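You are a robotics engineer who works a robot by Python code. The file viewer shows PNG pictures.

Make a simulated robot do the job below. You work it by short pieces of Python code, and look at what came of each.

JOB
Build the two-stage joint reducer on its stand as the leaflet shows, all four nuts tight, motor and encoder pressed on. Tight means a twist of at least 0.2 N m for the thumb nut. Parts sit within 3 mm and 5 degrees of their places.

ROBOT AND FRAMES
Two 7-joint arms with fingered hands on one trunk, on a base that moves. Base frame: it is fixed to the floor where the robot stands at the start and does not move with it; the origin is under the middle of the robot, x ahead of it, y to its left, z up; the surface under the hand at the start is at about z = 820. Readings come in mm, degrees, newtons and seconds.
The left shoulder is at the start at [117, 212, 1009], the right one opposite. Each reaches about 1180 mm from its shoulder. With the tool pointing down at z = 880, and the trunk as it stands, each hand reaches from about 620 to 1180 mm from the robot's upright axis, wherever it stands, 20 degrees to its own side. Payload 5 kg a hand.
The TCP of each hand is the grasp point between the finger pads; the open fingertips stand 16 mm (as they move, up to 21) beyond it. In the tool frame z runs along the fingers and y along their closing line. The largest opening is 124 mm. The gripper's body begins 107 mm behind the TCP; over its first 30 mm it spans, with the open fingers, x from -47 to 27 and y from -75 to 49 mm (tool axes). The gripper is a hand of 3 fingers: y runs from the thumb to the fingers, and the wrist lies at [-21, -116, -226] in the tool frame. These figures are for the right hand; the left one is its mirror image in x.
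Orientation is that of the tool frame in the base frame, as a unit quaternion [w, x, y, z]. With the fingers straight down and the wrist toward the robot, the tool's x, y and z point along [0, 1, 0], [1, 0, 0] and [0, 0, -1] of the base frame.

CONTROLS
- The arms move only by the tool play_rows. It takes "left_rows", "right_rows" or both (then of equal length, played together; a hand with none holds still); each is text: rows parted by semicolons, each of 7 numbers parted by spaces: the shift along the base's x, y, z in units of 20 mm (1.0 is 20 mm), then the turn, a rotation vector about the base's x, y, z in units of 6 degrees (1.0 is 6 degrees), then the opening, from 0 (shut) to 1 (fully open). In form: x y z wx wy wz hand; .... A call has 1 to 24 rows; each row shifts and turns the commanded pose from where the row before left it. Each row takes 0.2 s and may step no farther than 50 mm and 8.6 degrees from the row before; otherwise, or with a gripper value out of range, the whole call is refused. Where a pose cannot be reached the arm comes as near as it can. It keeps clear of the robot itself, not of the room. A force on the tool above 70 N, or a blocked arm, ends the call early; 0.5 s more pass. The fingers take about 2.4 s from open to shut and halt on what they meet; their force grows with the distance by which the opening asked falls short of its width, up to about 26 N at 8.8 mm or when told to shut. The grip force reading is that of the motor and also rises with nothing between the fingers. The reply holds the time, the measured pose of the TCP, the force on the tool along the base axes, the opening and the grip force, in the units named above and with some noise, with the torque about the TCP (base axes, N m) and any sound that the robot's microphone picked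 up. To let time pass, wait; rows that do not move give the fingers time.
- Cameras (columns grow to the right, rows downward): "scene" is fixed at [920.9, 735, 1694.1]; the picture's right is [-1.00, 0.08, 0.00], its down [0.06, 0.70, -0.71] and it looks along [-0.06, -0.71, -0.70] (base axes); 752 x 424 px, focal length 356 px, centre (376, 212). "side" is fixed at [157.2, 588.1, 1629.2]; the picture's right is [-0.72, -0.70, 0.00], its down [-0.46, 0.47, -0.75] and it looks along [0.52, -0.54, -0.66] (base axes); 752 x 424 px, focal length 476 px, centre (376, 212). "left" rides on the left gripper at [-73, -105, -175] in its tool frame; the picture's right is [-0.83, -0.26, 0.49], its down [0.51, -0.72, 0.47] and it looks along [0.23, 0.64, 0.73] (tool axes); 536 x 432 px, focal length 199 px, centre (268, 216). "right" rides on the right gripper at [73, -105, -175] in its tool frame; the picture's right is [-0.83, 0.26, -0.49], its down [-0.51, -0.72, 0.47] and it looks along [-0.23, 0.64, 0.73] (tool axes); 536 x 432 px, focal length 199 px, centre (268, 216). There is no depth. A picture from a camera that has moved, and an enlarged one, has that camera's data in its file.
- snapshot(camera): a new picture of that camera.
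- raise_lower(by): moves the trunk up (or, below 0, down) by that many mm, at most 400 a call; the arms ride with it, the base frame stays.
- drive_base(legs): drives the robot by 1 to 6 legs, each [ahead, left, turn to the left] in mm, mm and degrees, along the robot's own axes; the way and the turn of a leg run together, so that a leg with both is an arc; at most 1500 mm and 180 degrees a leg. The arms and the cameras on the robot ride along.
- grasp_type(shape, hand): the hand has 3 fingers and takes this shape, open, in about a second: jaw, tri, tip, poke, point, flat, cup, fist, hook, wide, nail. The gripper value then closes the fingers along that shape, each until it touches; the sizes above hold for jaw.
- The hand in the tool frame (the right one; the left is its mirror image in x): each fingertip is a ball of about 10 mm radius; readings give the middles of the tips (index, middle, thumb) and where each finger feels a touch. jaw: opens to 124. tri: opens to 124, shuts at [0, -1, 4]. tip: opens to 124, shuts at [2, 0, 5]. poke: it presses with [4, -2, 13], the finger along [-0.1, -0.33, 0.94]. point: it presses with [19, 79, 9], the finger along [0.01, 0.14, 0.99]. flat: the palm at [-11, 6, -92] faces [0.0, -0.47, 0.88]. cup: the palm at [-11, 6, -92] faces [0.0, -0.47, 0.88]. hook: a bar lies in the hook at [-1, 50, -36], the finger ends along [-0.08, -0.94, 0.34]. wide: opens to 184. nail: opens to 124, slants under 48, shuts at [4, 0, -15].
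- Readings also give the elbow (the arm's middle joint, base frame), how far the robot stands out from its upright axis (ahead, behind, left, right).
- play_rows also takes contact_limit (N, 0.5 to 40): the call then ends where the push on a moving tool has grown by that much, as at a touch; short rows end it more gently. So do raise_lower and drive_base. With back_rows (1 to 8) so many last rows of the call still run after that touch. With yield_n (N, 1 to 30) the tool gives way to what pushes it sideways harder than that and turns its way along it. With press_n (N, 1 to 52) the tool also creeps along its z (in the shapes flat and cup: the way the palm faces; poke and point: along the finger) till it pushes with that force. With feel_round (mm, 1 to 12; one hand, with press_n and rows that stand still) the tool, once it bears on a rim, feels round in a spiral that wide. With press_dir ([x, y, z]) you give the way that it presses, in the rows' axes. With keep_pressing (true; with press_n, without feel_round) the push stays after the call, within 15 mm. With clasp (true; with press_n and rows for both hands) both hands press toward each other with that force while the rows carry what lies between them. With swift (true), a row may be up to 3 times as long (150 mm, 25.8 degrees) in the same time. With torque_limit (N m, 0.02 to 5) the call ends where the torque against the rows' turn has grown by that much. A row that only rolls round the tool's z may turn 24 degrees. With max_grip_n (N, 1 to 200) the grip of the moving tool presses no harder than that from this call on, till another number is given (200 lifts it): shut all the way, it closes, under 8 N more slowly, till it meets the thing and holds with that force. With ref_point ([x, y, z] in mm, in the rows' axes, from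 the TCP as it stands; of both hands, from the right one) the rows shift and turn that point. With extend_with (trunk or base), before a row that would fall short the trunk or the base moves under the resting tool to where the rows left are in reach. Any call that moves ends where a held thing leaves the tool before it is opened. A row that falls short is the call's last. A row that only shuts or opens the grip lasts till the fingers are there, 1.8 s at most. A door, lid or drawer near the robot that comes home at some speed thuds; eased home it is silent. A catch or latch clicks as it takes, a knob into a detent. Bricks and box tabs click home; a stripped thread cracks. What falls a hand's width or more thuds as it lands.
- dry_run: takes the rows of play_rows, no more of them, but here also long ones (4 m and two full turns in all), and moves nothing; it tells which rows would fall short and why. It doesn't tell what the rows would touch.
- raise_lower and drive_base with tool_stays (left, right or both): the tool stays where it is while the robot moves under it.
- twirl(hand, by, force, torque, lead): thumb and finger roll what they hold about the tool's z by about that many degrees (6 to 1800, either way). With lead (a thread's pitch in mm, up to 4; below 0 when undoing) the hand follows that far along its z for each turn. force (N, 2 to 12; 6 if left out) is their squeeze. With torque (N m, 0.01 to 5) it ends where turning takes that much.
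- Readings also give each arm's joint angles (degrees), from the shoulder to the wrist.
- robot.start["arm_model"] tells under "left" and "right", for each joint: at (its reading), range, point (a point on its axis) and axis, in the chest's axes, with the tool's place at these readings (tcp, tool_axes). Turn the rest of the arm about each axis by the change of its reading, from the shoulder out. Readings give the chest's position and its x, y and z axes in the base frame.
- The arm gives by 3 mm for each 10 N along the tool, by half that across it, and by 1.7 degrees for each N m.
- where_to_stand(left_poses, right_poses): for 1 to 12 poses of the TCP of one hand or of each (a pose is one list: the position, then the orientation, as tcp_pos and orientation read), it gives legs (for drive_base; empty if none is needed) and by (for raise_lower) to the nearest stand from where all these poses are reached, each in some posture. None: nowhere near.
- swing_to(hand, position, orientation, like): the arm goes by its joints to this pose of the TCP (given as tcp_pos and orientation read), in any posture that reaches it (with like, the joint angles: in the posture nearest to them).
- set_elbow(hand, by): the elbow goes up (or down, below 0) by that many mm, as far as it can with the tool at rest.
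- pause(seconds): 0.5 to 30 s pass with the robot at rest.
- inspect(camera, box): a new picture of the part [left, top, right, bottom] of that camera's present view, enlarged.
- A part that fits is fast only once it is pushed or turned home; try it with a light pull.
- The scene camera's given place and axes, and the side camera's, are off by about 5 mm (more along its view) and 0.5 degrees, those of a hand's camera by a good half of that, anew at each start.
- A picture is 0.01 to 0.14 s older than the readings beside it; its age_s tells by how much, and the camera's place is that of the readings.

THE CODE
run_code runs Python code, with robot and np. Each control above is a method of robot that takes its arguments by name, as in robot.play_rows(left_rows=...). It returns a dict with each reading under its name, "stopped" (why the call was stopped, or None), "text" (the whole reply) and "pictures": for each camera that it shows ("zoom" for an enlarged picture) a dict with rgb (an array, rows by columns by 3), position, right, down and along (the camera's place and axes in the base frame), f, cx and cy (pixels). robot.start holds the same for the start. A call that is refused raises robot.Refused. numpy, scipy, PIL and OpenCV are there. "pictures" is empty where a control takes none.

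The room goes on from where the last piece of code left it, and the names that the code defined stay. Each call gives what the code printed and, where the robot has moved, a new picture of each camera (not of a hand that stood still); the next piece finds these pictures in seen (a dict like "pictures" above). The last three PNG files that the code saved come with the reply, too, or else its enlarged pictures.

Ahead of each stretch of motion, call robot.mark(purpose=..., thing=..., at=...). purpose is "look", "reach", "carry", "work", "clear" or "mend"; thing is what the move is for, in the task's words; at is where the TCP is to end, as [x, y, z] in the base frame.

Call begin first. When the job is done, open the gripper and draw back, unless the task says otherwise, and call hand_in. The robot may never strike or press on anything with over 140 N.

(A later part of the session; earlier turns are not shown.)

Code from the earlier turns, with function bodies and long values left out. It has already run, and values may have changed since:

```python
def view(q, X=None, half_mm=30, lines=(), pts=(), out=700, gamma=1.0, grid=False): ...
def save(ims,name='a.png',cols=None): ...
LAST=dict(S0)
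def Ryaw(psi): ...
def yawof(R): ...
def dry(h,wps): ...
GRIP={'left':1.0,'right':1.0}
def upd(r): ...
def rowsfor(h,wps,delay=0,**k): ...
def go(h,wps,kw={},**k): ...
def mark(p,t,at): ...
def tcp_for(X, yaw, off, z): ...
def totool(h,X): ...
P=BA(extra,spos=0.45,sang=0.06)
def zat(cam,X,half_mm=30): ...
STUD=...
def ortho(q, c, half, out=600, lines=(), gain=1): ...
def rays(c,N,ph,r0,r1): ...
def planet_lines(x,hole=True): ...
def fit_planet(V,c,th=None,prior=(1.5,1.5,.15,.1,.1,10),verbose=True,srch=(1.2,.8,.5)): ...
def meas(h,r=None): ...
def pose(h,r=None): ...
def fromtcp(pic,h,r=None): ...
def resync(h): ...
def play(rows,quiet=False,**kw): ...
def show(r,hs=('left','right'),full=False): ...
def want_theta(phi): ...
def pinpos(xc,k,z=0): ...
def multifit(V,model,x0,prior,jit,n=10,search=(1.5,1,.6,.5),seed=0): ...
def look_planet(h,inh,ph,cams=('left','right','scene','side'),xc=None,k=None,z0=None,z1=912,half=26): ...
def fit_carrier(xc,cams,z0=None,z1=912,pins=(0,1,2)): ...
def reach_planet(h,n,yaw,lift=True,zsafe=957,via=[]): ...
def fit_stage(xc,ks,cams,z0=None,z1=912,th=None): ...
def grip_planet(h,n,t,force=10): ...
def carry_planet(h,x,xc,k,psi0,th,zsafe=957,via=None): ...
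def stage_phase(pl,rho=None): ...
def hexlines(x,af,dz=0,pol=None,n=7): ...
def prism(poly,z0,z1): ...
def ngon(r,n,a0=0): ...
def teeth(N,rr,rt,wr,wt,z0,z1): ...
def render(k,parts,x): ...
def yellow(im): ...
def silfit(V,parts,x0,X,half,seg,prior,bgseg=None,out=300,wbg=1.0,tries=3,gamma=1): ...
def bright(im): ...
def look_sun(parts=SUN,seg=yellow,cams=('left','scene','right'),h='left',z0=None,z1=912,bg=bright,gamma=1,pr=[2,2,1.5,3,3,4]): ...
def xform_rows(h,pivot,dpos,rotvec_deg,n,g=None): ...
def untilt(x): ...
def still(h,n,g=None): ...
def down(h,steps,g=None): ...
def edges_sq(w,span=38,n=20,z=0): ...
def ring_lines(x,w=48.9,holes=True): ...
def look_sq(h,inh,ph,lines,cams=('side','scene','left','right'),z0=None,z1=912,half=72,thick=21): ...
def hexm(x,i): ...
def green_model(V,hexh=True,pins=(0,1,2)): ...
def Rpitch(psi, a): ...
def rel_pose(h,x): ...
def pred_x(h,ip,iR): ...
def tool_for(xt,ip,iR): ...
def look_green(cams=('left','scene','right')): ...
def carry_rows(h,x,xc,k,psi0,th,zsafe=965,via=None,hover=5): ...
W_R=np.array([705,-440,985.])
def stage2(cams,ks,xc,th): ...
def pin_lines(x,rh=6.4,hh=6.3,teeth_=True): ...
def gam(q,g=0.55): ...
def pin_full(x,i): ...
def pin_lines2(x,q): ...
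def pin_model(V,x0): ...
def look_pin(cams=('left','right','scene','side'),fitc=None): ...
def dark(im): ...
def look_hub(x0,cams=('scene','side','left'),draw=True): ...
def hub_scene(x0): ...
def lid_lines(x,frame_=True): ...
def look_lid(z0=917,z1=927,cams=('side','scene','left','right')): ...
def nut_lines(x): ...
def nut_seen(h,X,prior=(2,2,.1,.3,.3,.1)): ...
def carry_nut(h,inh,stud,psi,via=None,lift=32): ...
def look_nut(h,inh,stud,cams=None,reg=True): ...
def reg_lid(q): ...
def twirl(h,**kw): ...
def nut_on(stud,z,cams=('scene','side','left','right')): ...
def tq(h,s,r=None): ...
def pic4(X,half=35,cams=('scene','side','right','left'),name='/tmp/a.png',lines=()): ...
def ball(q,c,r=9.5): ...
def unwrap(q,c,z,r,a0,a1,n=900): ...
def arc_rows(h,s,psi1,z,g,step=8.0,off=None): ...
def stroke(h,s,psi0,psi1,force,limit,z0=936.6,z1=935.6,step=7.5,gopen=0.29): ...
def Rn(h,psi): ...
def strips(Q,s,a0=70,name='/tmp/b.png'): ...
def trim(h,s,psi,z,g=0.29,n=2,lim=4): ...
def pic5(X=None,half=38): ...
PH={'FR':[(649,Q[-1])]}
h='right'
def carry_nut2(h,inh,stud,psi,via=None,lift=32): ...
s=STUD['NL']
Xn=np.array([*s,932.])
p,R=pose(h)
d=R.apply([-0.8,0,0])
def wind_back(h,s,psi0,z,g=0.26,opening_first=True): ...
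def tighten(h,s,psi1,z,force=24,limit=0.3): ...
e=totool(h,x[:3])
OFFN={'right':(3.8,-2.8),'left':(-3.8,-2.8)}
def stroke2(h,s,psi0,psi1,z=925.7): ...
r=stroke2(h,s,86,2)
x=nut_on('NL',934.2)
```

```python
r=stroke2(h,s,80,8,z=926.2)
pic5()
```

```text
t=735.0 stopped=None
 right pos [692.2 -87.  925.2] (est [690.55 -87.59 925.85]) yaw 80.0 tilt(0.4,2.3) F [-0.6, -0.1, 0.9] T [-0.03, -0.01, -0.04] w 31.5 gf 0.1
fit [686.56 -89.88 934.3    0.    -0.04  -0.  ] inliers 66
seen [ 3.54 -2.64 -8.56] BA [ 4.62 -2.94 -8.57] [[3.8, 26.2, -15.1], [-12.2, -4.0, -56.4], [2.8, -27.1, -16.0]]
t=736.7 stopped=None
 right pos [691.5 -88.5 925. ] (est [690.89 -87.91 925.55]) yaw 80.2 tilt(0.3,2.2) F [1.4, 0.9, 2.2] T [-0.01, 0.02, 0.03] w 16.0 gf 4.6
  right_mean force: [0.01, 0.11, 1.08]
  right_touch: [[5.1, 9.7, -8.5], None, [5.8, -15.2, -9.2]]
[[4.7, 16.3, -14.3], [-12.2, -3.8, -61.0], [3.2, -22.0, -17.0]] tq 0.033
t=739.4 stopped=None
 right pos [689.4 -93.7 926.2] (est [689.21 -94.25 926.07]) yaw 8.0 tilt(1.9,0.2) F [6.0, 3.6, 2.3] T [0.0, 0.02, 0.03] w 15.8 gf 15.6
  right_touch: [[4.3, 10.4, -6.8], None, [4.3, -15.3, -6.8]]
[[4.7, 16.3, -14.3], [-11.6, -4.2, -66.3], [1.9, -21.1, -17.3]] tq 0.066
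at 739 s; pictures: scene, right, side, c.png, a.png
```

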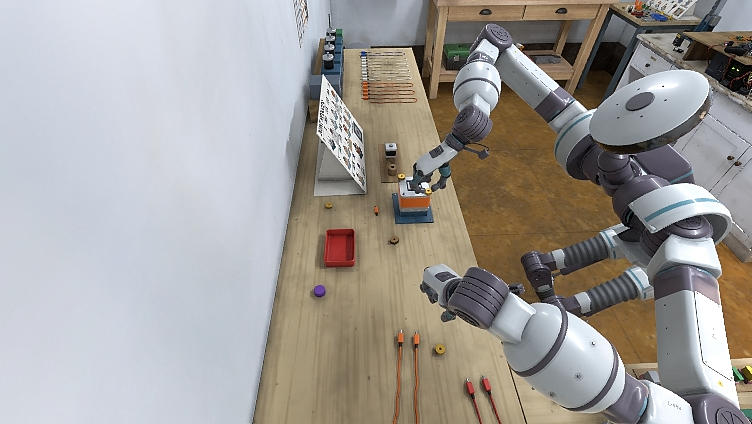

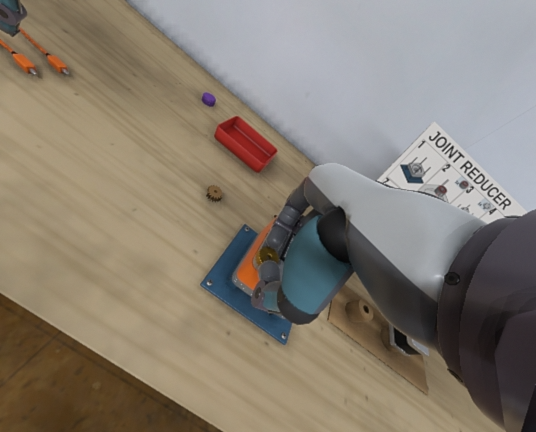

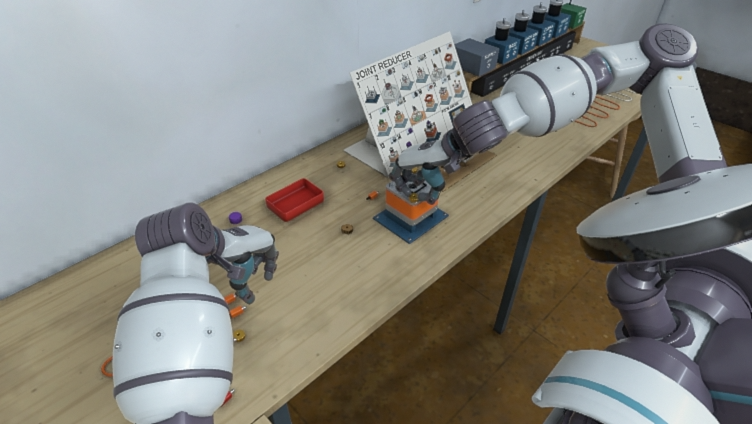

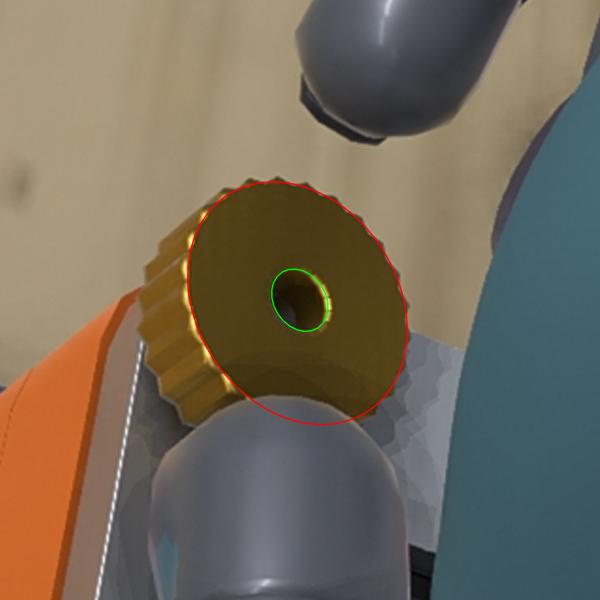

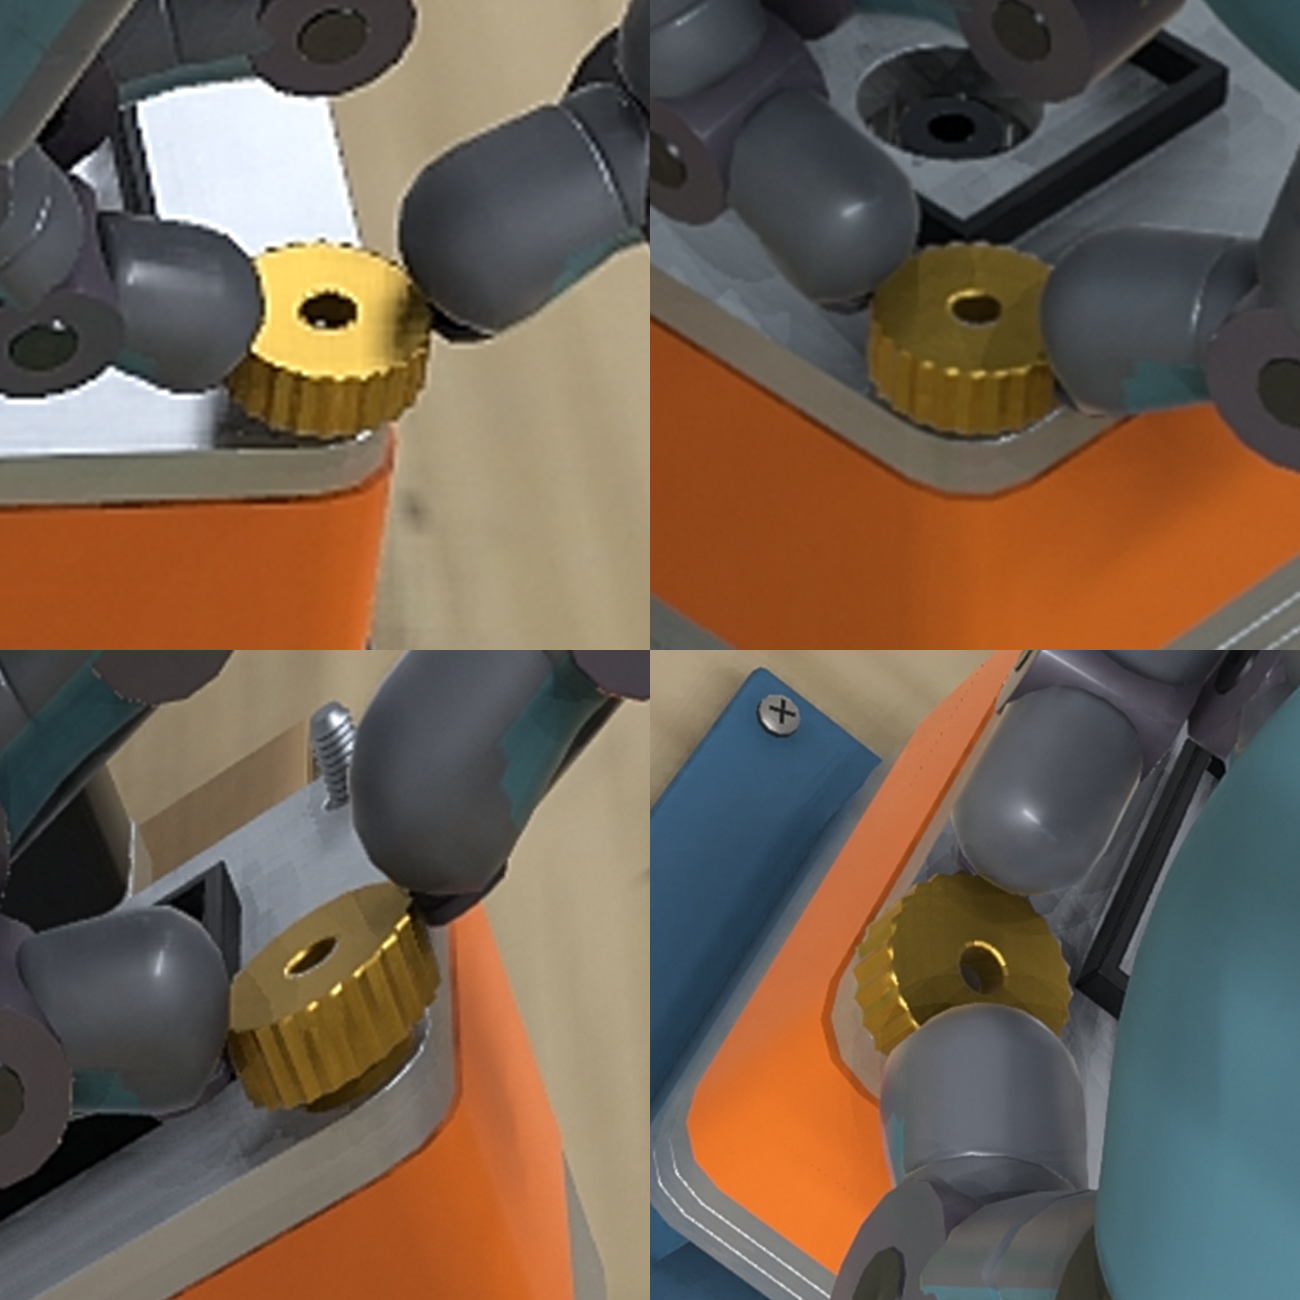

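```python
r=play({h:still(h,4,0.0)}); print('tq %.3f'%tq(h,s)); Q=[zat('side',Xn,25)]
p,R=pose(h); r=play({h:xform_rows(h,[*s,p[2]],[0,0,0],[0,0,-8],1)},torque_limit=0.3); print(r[h+'_fingertips'],'tq %.3f'%tq(h,s)); Q.append(zat('side',Xn,25))
strips(Q,s,a0=50)
```

```text
t=740.6 stopped=None
 right pos [689.3 -93.7 926.3] (est [689.24 -94.05 926.15]) yaw 8.0 tilt(2.0,0.2) F [5.8, 3.8, 1.5] T [-0.02, 0.01, 0.05] w 14.7 gf 24.1
  right_mean force: [5.84, 2.39, 1.98]
  right_touch: [[3.7, 10.4, -6.3], None, [4.4, -14.9, -6.7]]
tq 0.086
t=741.2 stopped=None
 right pos [688.  -95.  925.6] (est [688.42 -94.7  925.96]) yaw 0.2 tilt(2.0,0.2) F [5.9, 2.0, 2.5] T [-0.03, 0.02, 0.04] w 14.6 gf 23.7
  right_touch: [[2.9, 9.9, -5.5], None, [4.4, -15.8, -6.4]]
[[4.7, 16.3, -14.3], [-12.7, -2.7, -70.6], [1.6, -22.4, -16.5]] tq 0.075
at 741 s; pictures: scene, right, side, b.png
```

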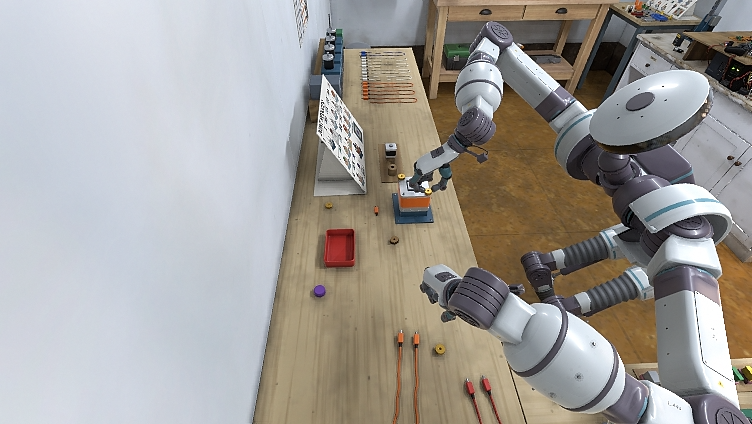

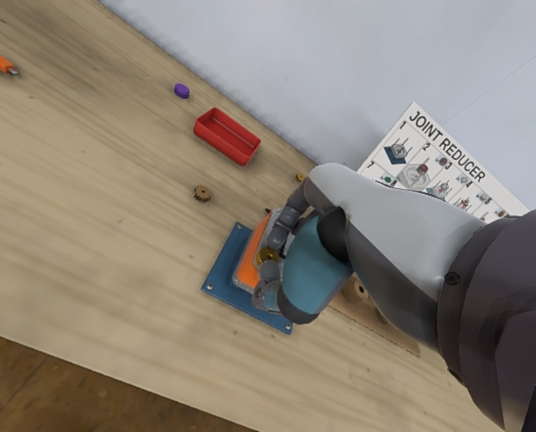

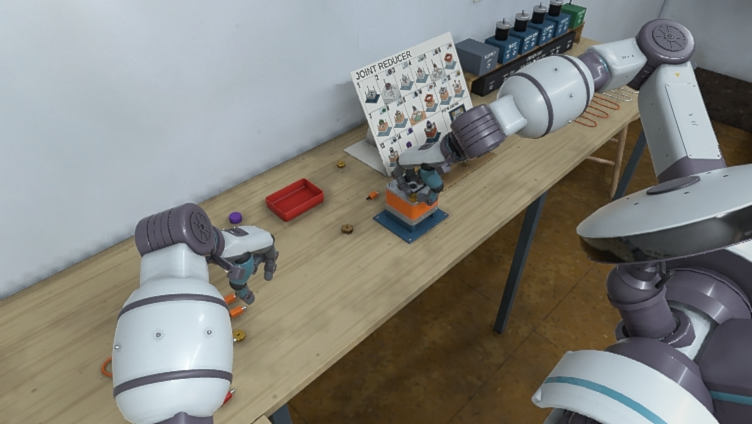

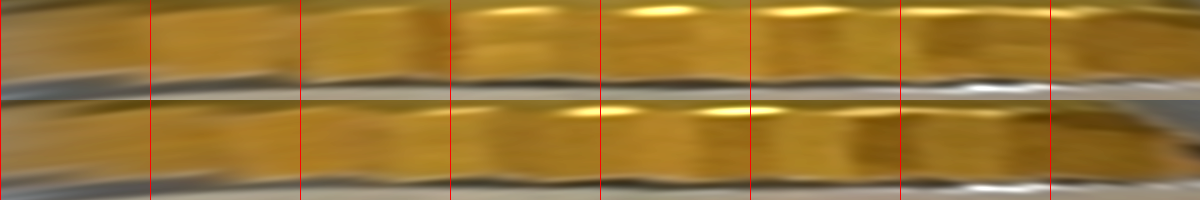

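```python
def tighten(h,s,psi1,z,force=24,limit=0.3):
    r=play({h:still(h,1,0.0)+still(h,2,0.0)},max_grip_n=force,quiet=True)
    for i in range(3):
        if r[h+'_finger_force']<0.7*force: r=play({h:still(h,3,0.0)},quiet=True)
    show(r,[h]); print(r[h+'_fingertips'],'tq %.3f'%tq(h,s))
    if np.linalg.norm(r[h+'_ft_force'])>9: print('side load'); return r
    p,R=pose(h); a=psi1-yawof(R); n=int(np.ceil(abs(a)/7.5))
    r=play({h:xform_rows(h,[*s,p[2]],[0,0,z-p[2]],[0,0,a],n)},torque_limit=limit,contact_limit=22); print(r[h+'_fingertips'],'tq %.3f'%tq(h,s))
    return r
r=stroke2(h,s,84,6,z=926.6)
pic5(); x=nut_on('NL',934.0)
```

```text
t=746.0 stopped=None
 right pos [688.4 -88.6 925.5] (est [689.12 -87.96 926.22]) yaw 83.8 tilt(0.6,2.0) F [0.4, 0.5, -0.7] T [-0.01, 0.02, 0.06] w 33.1 gf 0.1
fit [685.15 -90.96 934.28   0.2    0.03   0.  ] inliers 68
seen [ 3.61 -3.12 -8.19] BA [ 3.42 -2.13 -8.18] [[3.9, 27.0, -14.6], [-12.8, -4.0, -57.6], [3.0, -27.8, -15.6]]
t=748.1 stopped=None
 right pos [688.8 -88.8 928.2] (est [689.01 -88.25 926.91]) yaw 83.5 tilt(0.7,1.7) F [0.8, 0.5, 2.6] T [-0.05, 0.05, -0.1] w 13.8 gf 24.2
  right_mean force: [0.93, 0.53, 0.75]
  right_touch: [[4.6, 10.1, -5.6], None, [0.1, -15.2, -6.4]]
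[[6.3, 16.5, -13.7], [-11.8, -4.0, -68.8], [1.3, -22.1, -16.1]] tq -0.099
t=752.0 stopped=stopped in row 11 (right hand): the torque grew by the amount asked; the commanded pose is now the measured one
 right pos [689.3 -92.4 927.6] (est [689.3 -92.4 927.6]) yaw 7.4 tilt(1.9,0.1) F [-0.1, 0.6, 1.6] T [0.01, 0.04, 0.33] w 12.9 gf 23.9
  right_touch: [[2.0, 10.5, -4.5], None, [-0.3, -13.5, -6.2]]
  stopped in row 11 (right hand): the torque grew by the amount asked; the commanded pose is now the measured one
[[8.2, 15.9, -12.8], [-12.2, -3.5, -70.5], [2.6, -20.8, -16.2]] tq 0.332
reg left [ 0.44 -1.9  -0.11] 96
reg right [ 0.46 -1.97 -2.56] 17
fit [685.53 -90.96 933.39  -1.59   1.16  -0.  ] inliers 160
nut top 933.3857224524833 gap -0.6571882096794752
at 752 s; pictures: scene, right, side, a.png, c.png
```

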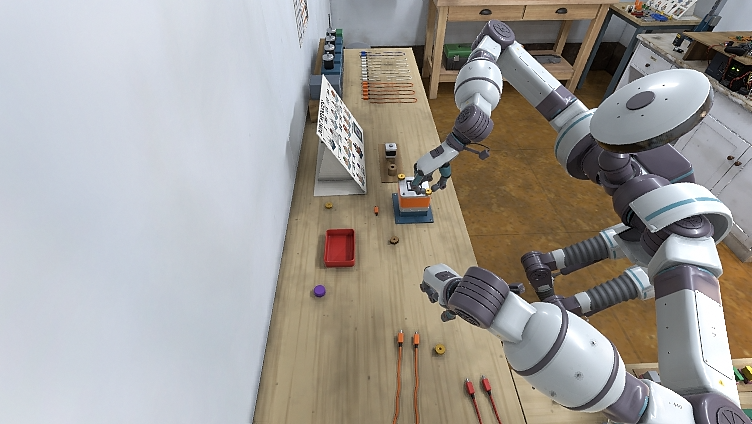

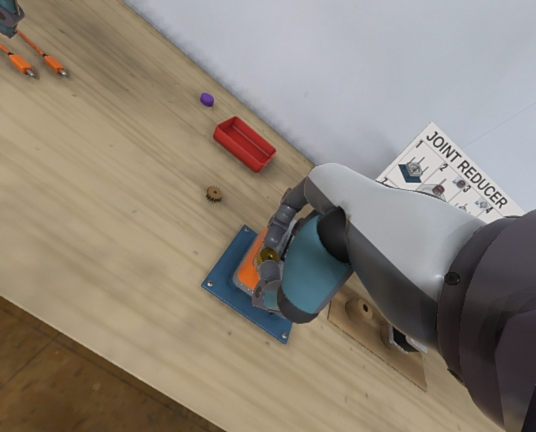

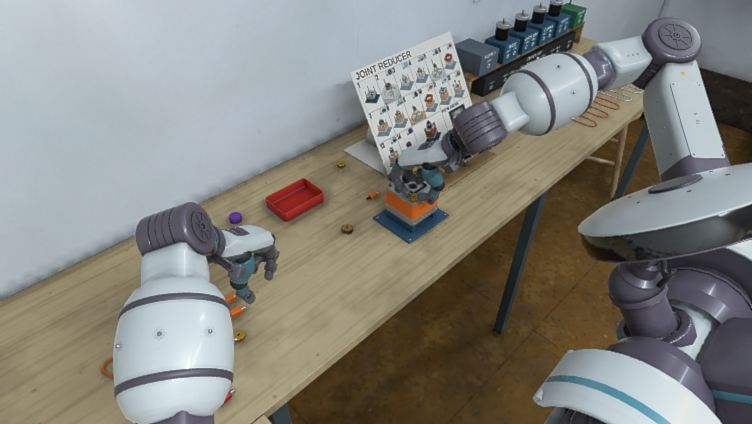

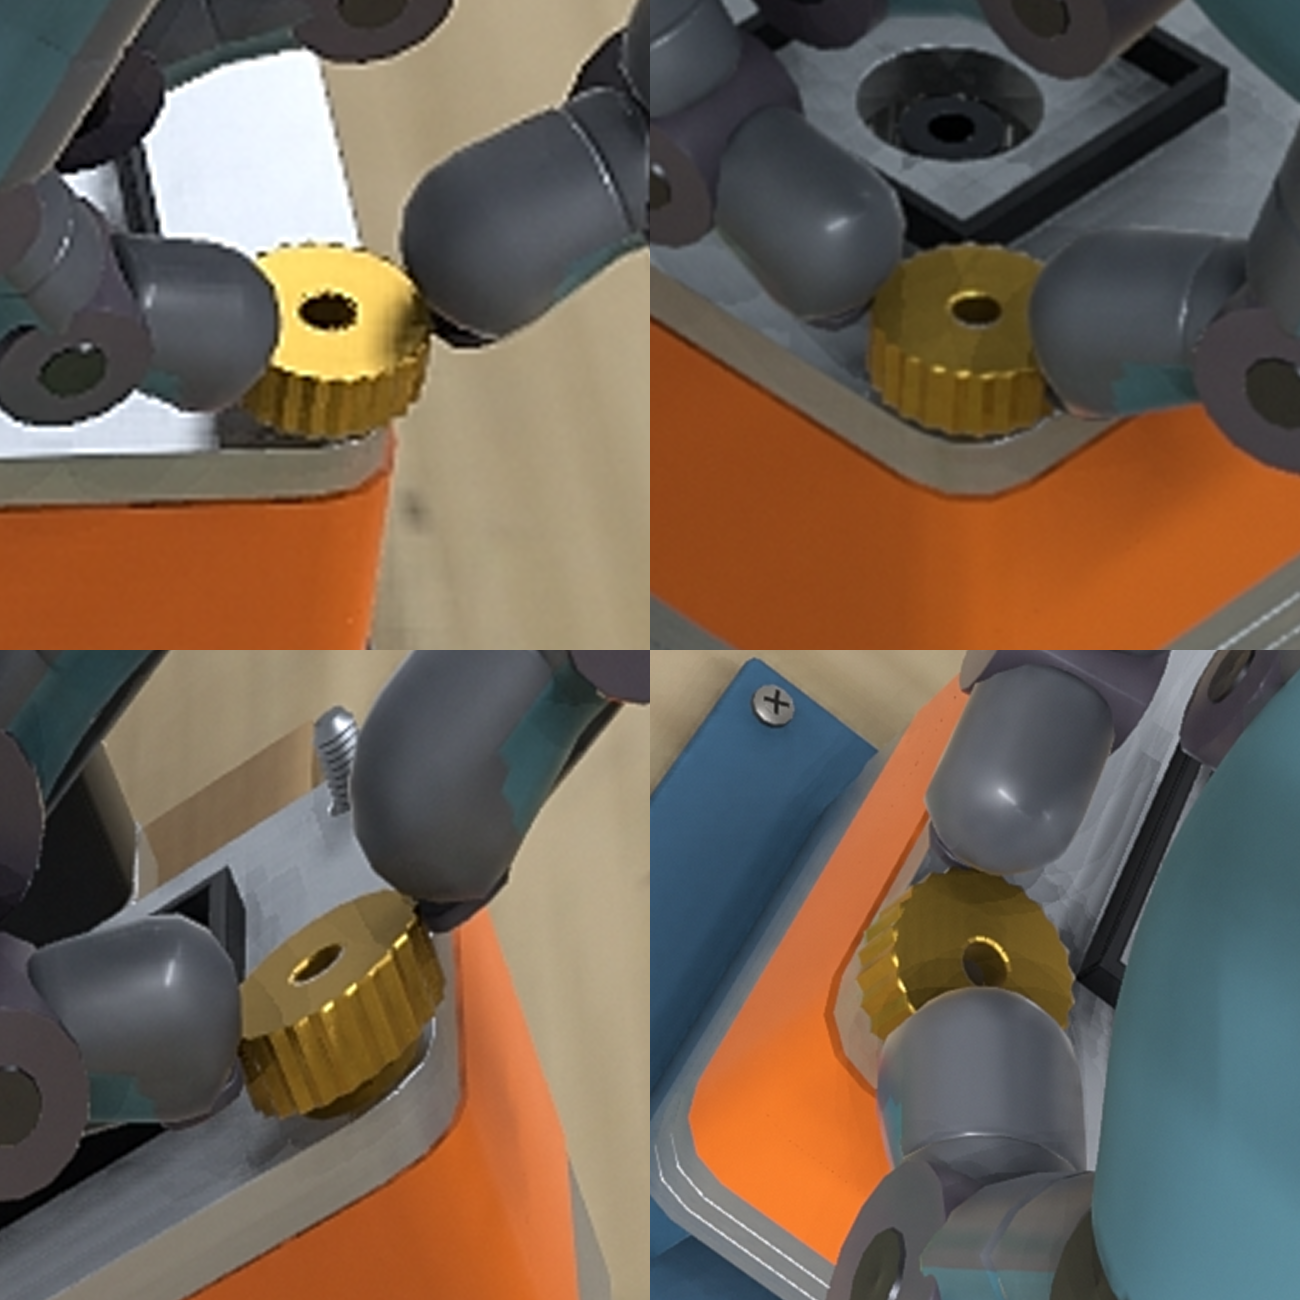

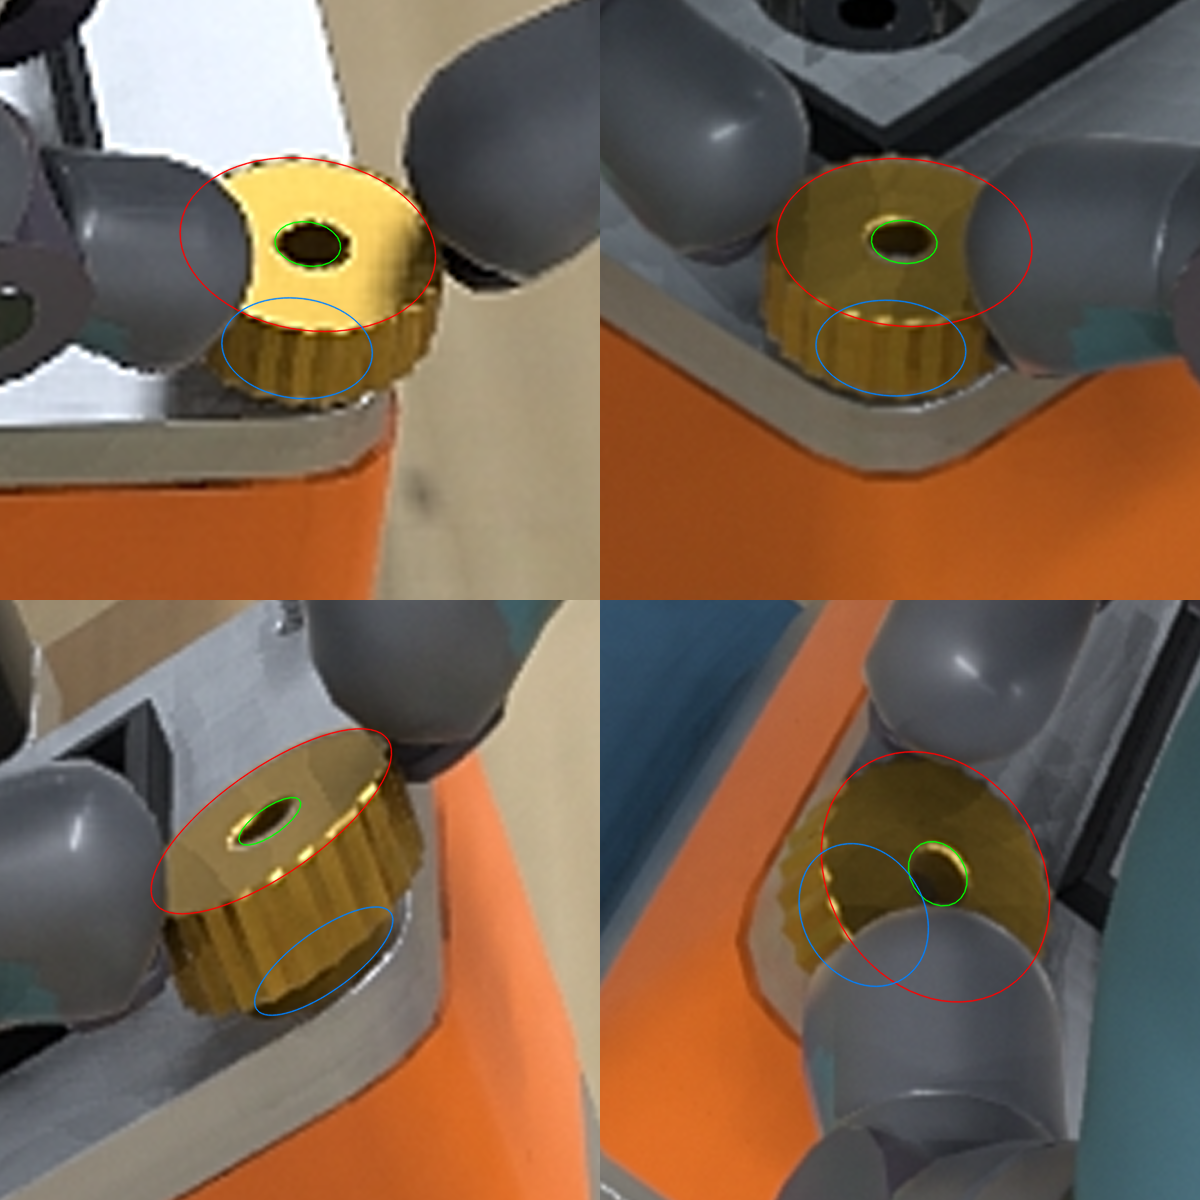

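```python
PH['NL']=[(LAST['time_s'],zat('side',Xn,25))]
N1=np.array(P['nut1'][:3]); c=np.array([*N1[:2],826.])
q=zat('scene',c,130); q2=zat('left',c,130)
def bar(X,psi,a=60,b=70,w=13):
    R=Ryaw(psi); return np.array([X+R.apply(v) for v in ([w,a,0],[-w,a,0],[-w,-b,0],[w,-b,0],[w,a,0])])
save([ortho(k,c,130,650,[bar(N1,-50)]) for k in (q,q2)],'/tmp/a.png')
print(dry('left',[((731,379,880),-50),((731,379,824.4),-50),((731,379,900),-50),((763,-92,960),-47),((763,-92,926),-47),((763,-92,926),-5),((763,-92,926),-90)]))
```

```text
left hand would fall short: row 6, 7 (row 6: the arm would meet the other arm; short by 1.0 mm and 30.0 degrees; another posture of the arm reaches the last pose; with extend_with the robot looks for a place from which the rows are in reach)
left fingertips at the last pose, as now bent (base frame): [[761.0, -121.0, 920.0], [775.0, -87.0, 982.0], [762.0, -60.0, 922.0]]
at 752 s; pictures: scene, side, a.png
```

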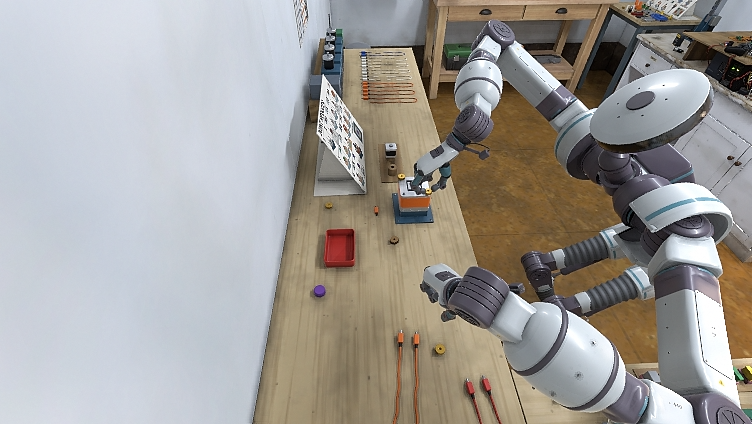

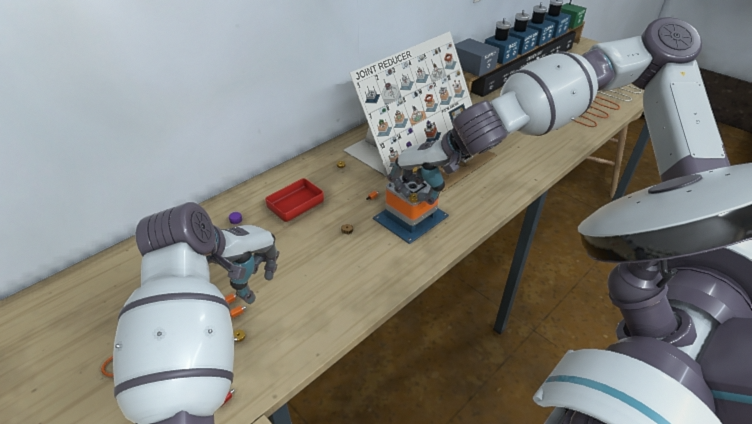

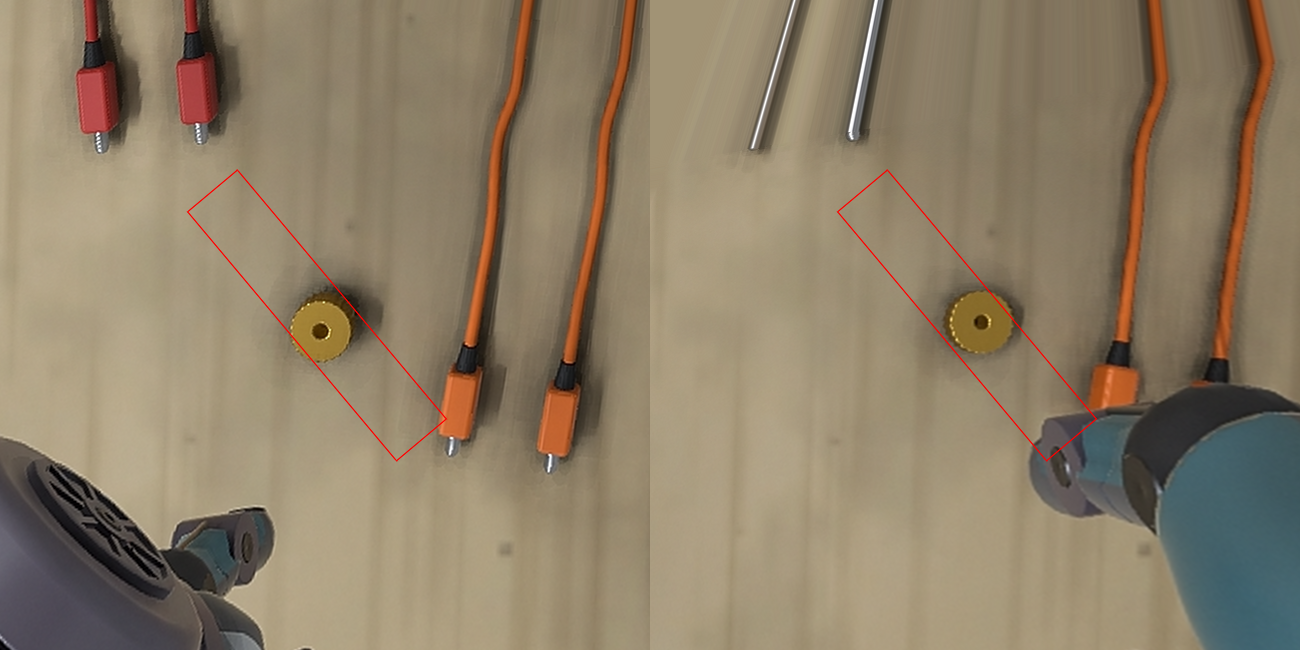

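```python
mark('clear','thumb nut',W_R)
r=play({'right':still('right',1,0.27)})
t=tcp_for(N1,-62,(-3.9,-2.0),824.4)
mark('reach','thumb nut',t)
r=upd(robot.grasp_type(shape='nail',hand='left')); GRIP['left']=1.0
p,R=pose('right')
rr=rowsfor('right',[(p+[0,0,35],None),([690,-220,985],Ryaw(20)),(W_R,Ryaw(28))],rad=35)
pl,Rl=pose('left')
rl=rowsfor('left',[([t[0],t[1],895],Rn('left',-62),0.27),([t[0],t[1],835],None,0.27)],rad=25,vmax=12,acc=6,vend=5)
for w in rl: w[6]=0.27
print(len(rr),len(rl))
r=play({'right':rr,'left':rl}); h='left'; print(r['left_fingertips'])
x=nut_seen(h,N1)
s=STUD['NL']; Xn=np.array([*s,932.]); PH['NL'].append((LAST['time_s'],zat('side',Xn,25))); strips([k for _,k in PH['NL']],s,a0=50)
```

```text
t=753.5 stopped=None
 right pos [689.1 -92.3 927.5] (est [689.23 -92.37 927.57]) yaw 6.9 tilt(2.1,0.1) F [0.0, -0.8, -0.6] T [0.0, 0.04, 0.01] w 33.2 gf 0.1
  right_mean force: [0.23, 0.24, 0.26]
12 12
t=757.4 stopped=None
 right pos [ 703.  -440.4  985.2] (est [ 704.3  -440.14  985.07]) yaw 28.2 tilt(0.2,0.1) F [0.6, -0.7, -0.3] T [-0.06, 0.0, 0.01] w 33.4 gf 0.2
 left pos [736.1 381.4 832.8] (est [735.77 380.2  834.23]) yaw -62.1 tilt(0.9,-1.7) F [0.3, -0.4, -0.6] T [-0.04, 0.01, -0.02] w 34.5 gf 0.0
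[[-2.9, 27.0, -14.8], [13.3, -4.5, -57.2], [-3.1, -27.9, -16.9]]
fit [731.12 381.06 832.9    0.53  -0.13  -0.  ] inliers 72
seen [-3.7  -2.98  1.23] BA [-4.36 -1.55  1.24] [[-2.9, 27.0, -14.8], [13.3, -4.5, -57.2], [-3.1, -27.9, -16.9]]
at 757 s; pictures: scene, right, left, side, c.png, b.png
```

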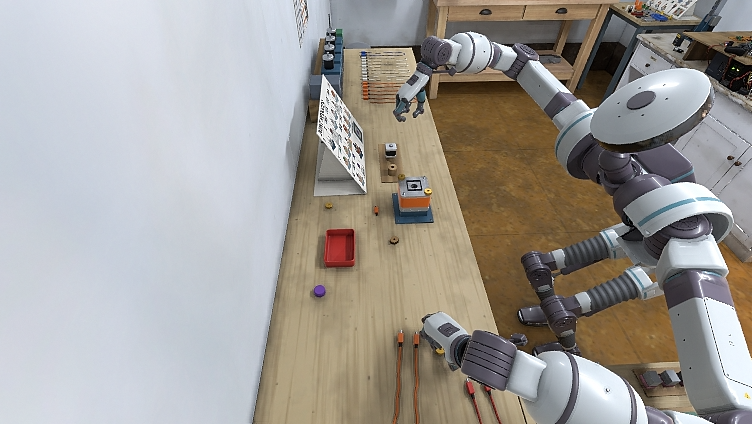

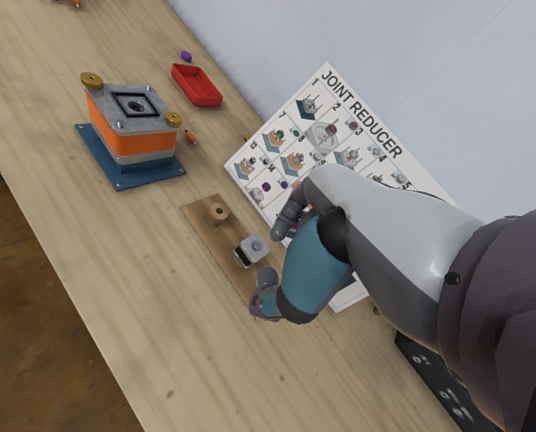

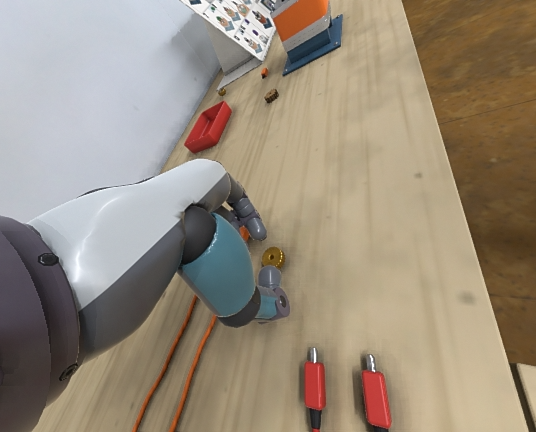

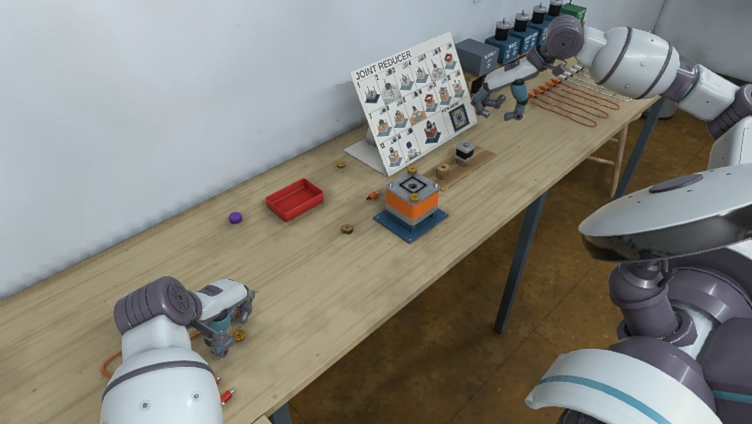

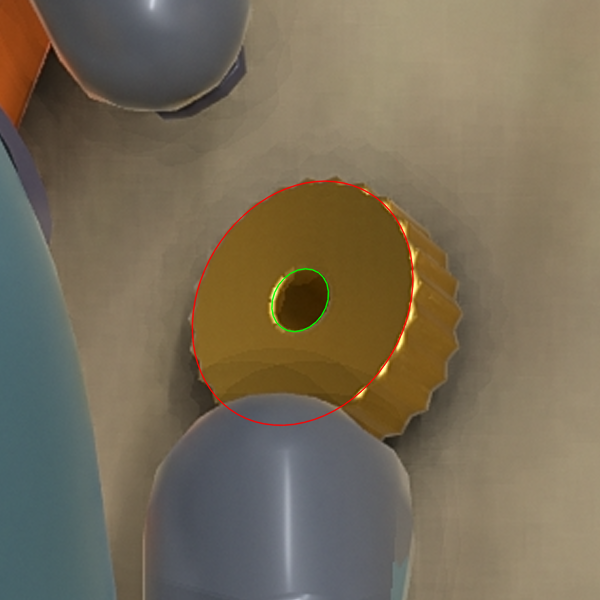

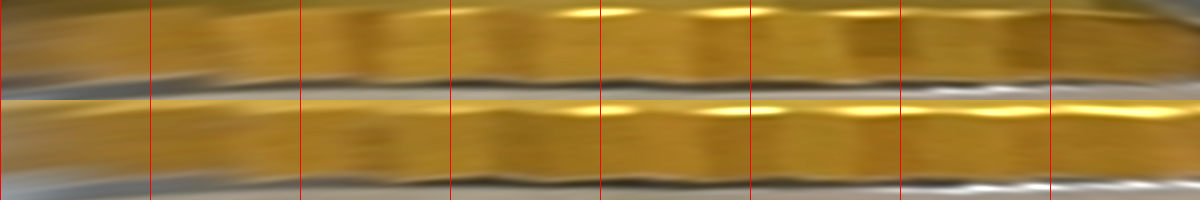

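```python
xa=nut_on('FR',934.0,cams=('scene','side','right')); xb=nut_on('NL',934.0,cams=('scene','side','right'))
V=[zat('right',np.array([*STUD[k],927.]),22) for k in ('FR','NL')]
save([view(q,np.array([*STUD[k],927.]),22,out=600,gamma=.7) for q,k in zip(V,('FR','NL'))],'/tmp/b.png')
h='left'; x=nut_seen(h,N1)
p,R=pose(h); e=totool(h,x[:3]); d=R.apply([e[0]+3.7,e[1]+2.0,0]); t=np.r_[p[:2]+d[:2]*.7,824.4]
r=go(h,[(t,Rn(h,-62),0.26)],kw=dict(contact_limit=3),vmax=5,acc=5,vend=3)
x=nut_seen(h,N1); e=totool(h,x[:3])
if not r['stopped'] and abs(e[0]+3.7)<2.2:
    r=play({h:still(h,1,0.0)+still(h,2,0.0)},max_grip_n=10); print(r[h+'_fingertips'])
    x=nut_seen(h,N1)
```

```text
reg right [-0.1  -1.9   1.28] 107
fit [ 760.66 -170.7   934.07   -2.14    0.24    0.  ] inliers 164
nut top 934.0719157999109 gap 0.029005137748185916
reg right [-0.09 -1.88  1.36] 114
fit [685.22 -90.09 934.01  -1.63  -0.8   -0.  ] inliers 159
nut top 934.0105174377223 gap -0.03239322444039772
fit [731.12 381.06 832.9    0.53  -0.13  -0.  ] inliers 71
seen [-3.7  -2.98  1.23] BA [-4.36 -1.55  1.24] [[-2.9, 27.0, -14.8], [13.3, -4.5, -57.2], [-3.1, -27.9, -16.9]]
t=758.3 stopped=None
 left pos [735.3 381.  823.5] (est [735.4  380.88 824.09]) yaw -62.1 tilt(0.9,-1.7) F [0.3, 1.2, -0.6] T [-0.03, 0.02, 0.02] w 32.9 gf 0.0
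fit [730.93 380.19 832.91   0.48  -0.14   0.  ] inliers 73
seen [-4.26 -1.19 -8.87] BA [-4.35 -0.44 -8.87] [[-4.5, 26.0, -14.7], [13.3, -4.5, -57.2], [-1.7, -27.2, -16.8]]
t=760.4 stopped=None
 left pos [735.  381.1 824.3] (est [735.26 380.95 824.16]) yaw -62.1 tilt(0.9,-1.7) F [0.3, 1.4, 2.5] T [0.01, 0.02, -0.01] w 16.1 gf 9.8
  left_mean force: [0.21, -0.16, 1.2]
  left_touch: [[-1.8, 9.7, -6.7], None, [-1.5, -13.9, -6.8]]
[[-4.9, 17.4, -14.4], [12.8, -5.0, -69.3], [-2.0, -22.8, -16.6]]
fit [729.77 383.03 832.93   0.01   0.14  -0.  ] inliers 48
seen [-3.88 -4.11 -8.92] BA [-4.26 -0.31 -8.79] [[-4.9, 17.4, -14.4], [12.8, -5.0, -69.3], [-2.0, -22.8, -16.6]]
at 760 s; pictures: scene, left, side, b.png, c.png
```

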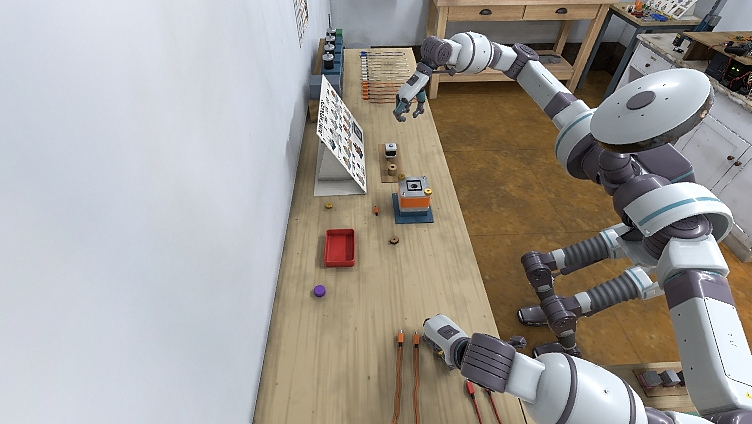

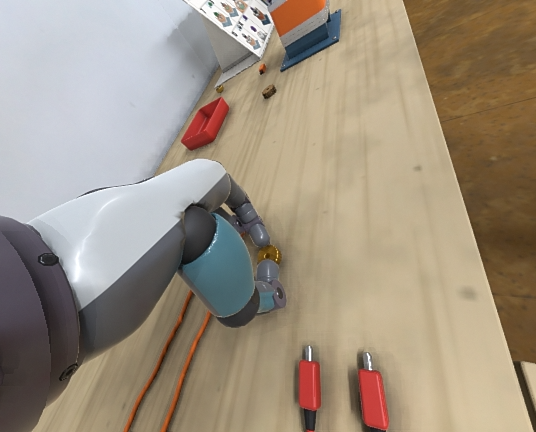

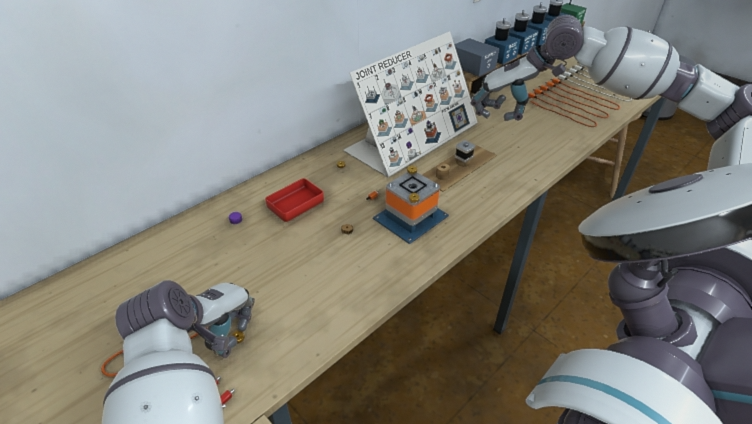

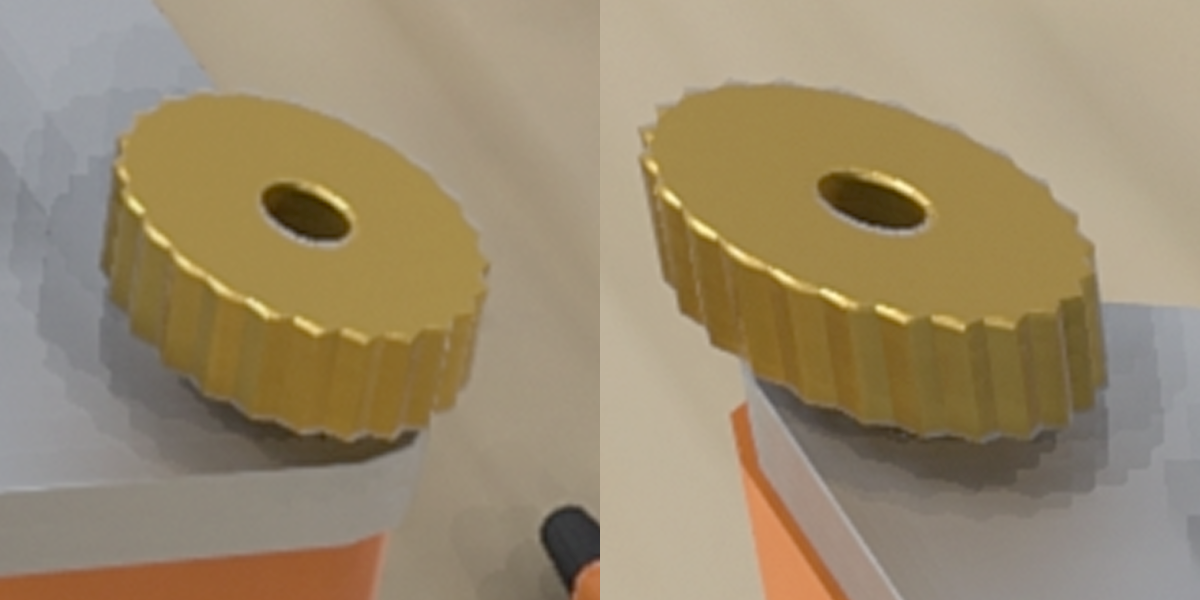

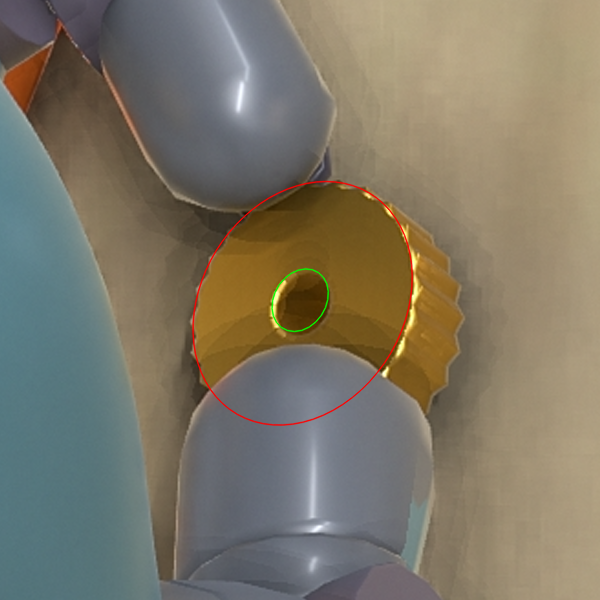

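```python
h='left'; inh=np.array([-3.8,-3.0,-8.2])
r=carry_nut2(h,inh,'FL',-47); print(r[h+'_fingertips'])
x,V,bot=look_nut(h,inh,'FL')
```

```text
t=764.2 stopped=None
 left pos [765.1 -93.1 938.9] (est [767.25 -92.69 939.88]) yaw -47.0 tilt(1.2,-1.4) F [0.2, 0.3, -1.0] T [0.01, -0.03, -0.03] w 14.7 gf 9.8
  left_touch: [[-2.4, 10.1, -6.6], None, [-2.2, -14.3, -6.5]]
t=764.9 stopped=None
 left pos [766.3 -92.2 937. ] (est [766.92 -92.52 937.9 ]) yaw -47.0 tilt(1.3,-1.5) F [1.0, 0.0, -0.5] T [-0.01, 0.03, -0.01] w 14.7 gf 10.1
  left_touch: [[-2.8, 9.8, -5.4], None, [-2.4, -14.4, -6.4]]
[[-5.3, 16.7, -13.0], [12.7, -3.2, -70.5], [-1.8, -20.8, -16.6]]
reg left [-0.12 -1.4  -0.62] 110
reg right [-1.7  -3.88  2.79] 130
fit [761.71 -93.44 945.54  -0.53  -3.3   -0.  ] inliers 152
bottom [761.83 -92.69 932.56] to stud [1.57 0.04] in hand [-4.45 -2.62 -7.73]
at 765 s; pictures: scene, left, side, c.png
```

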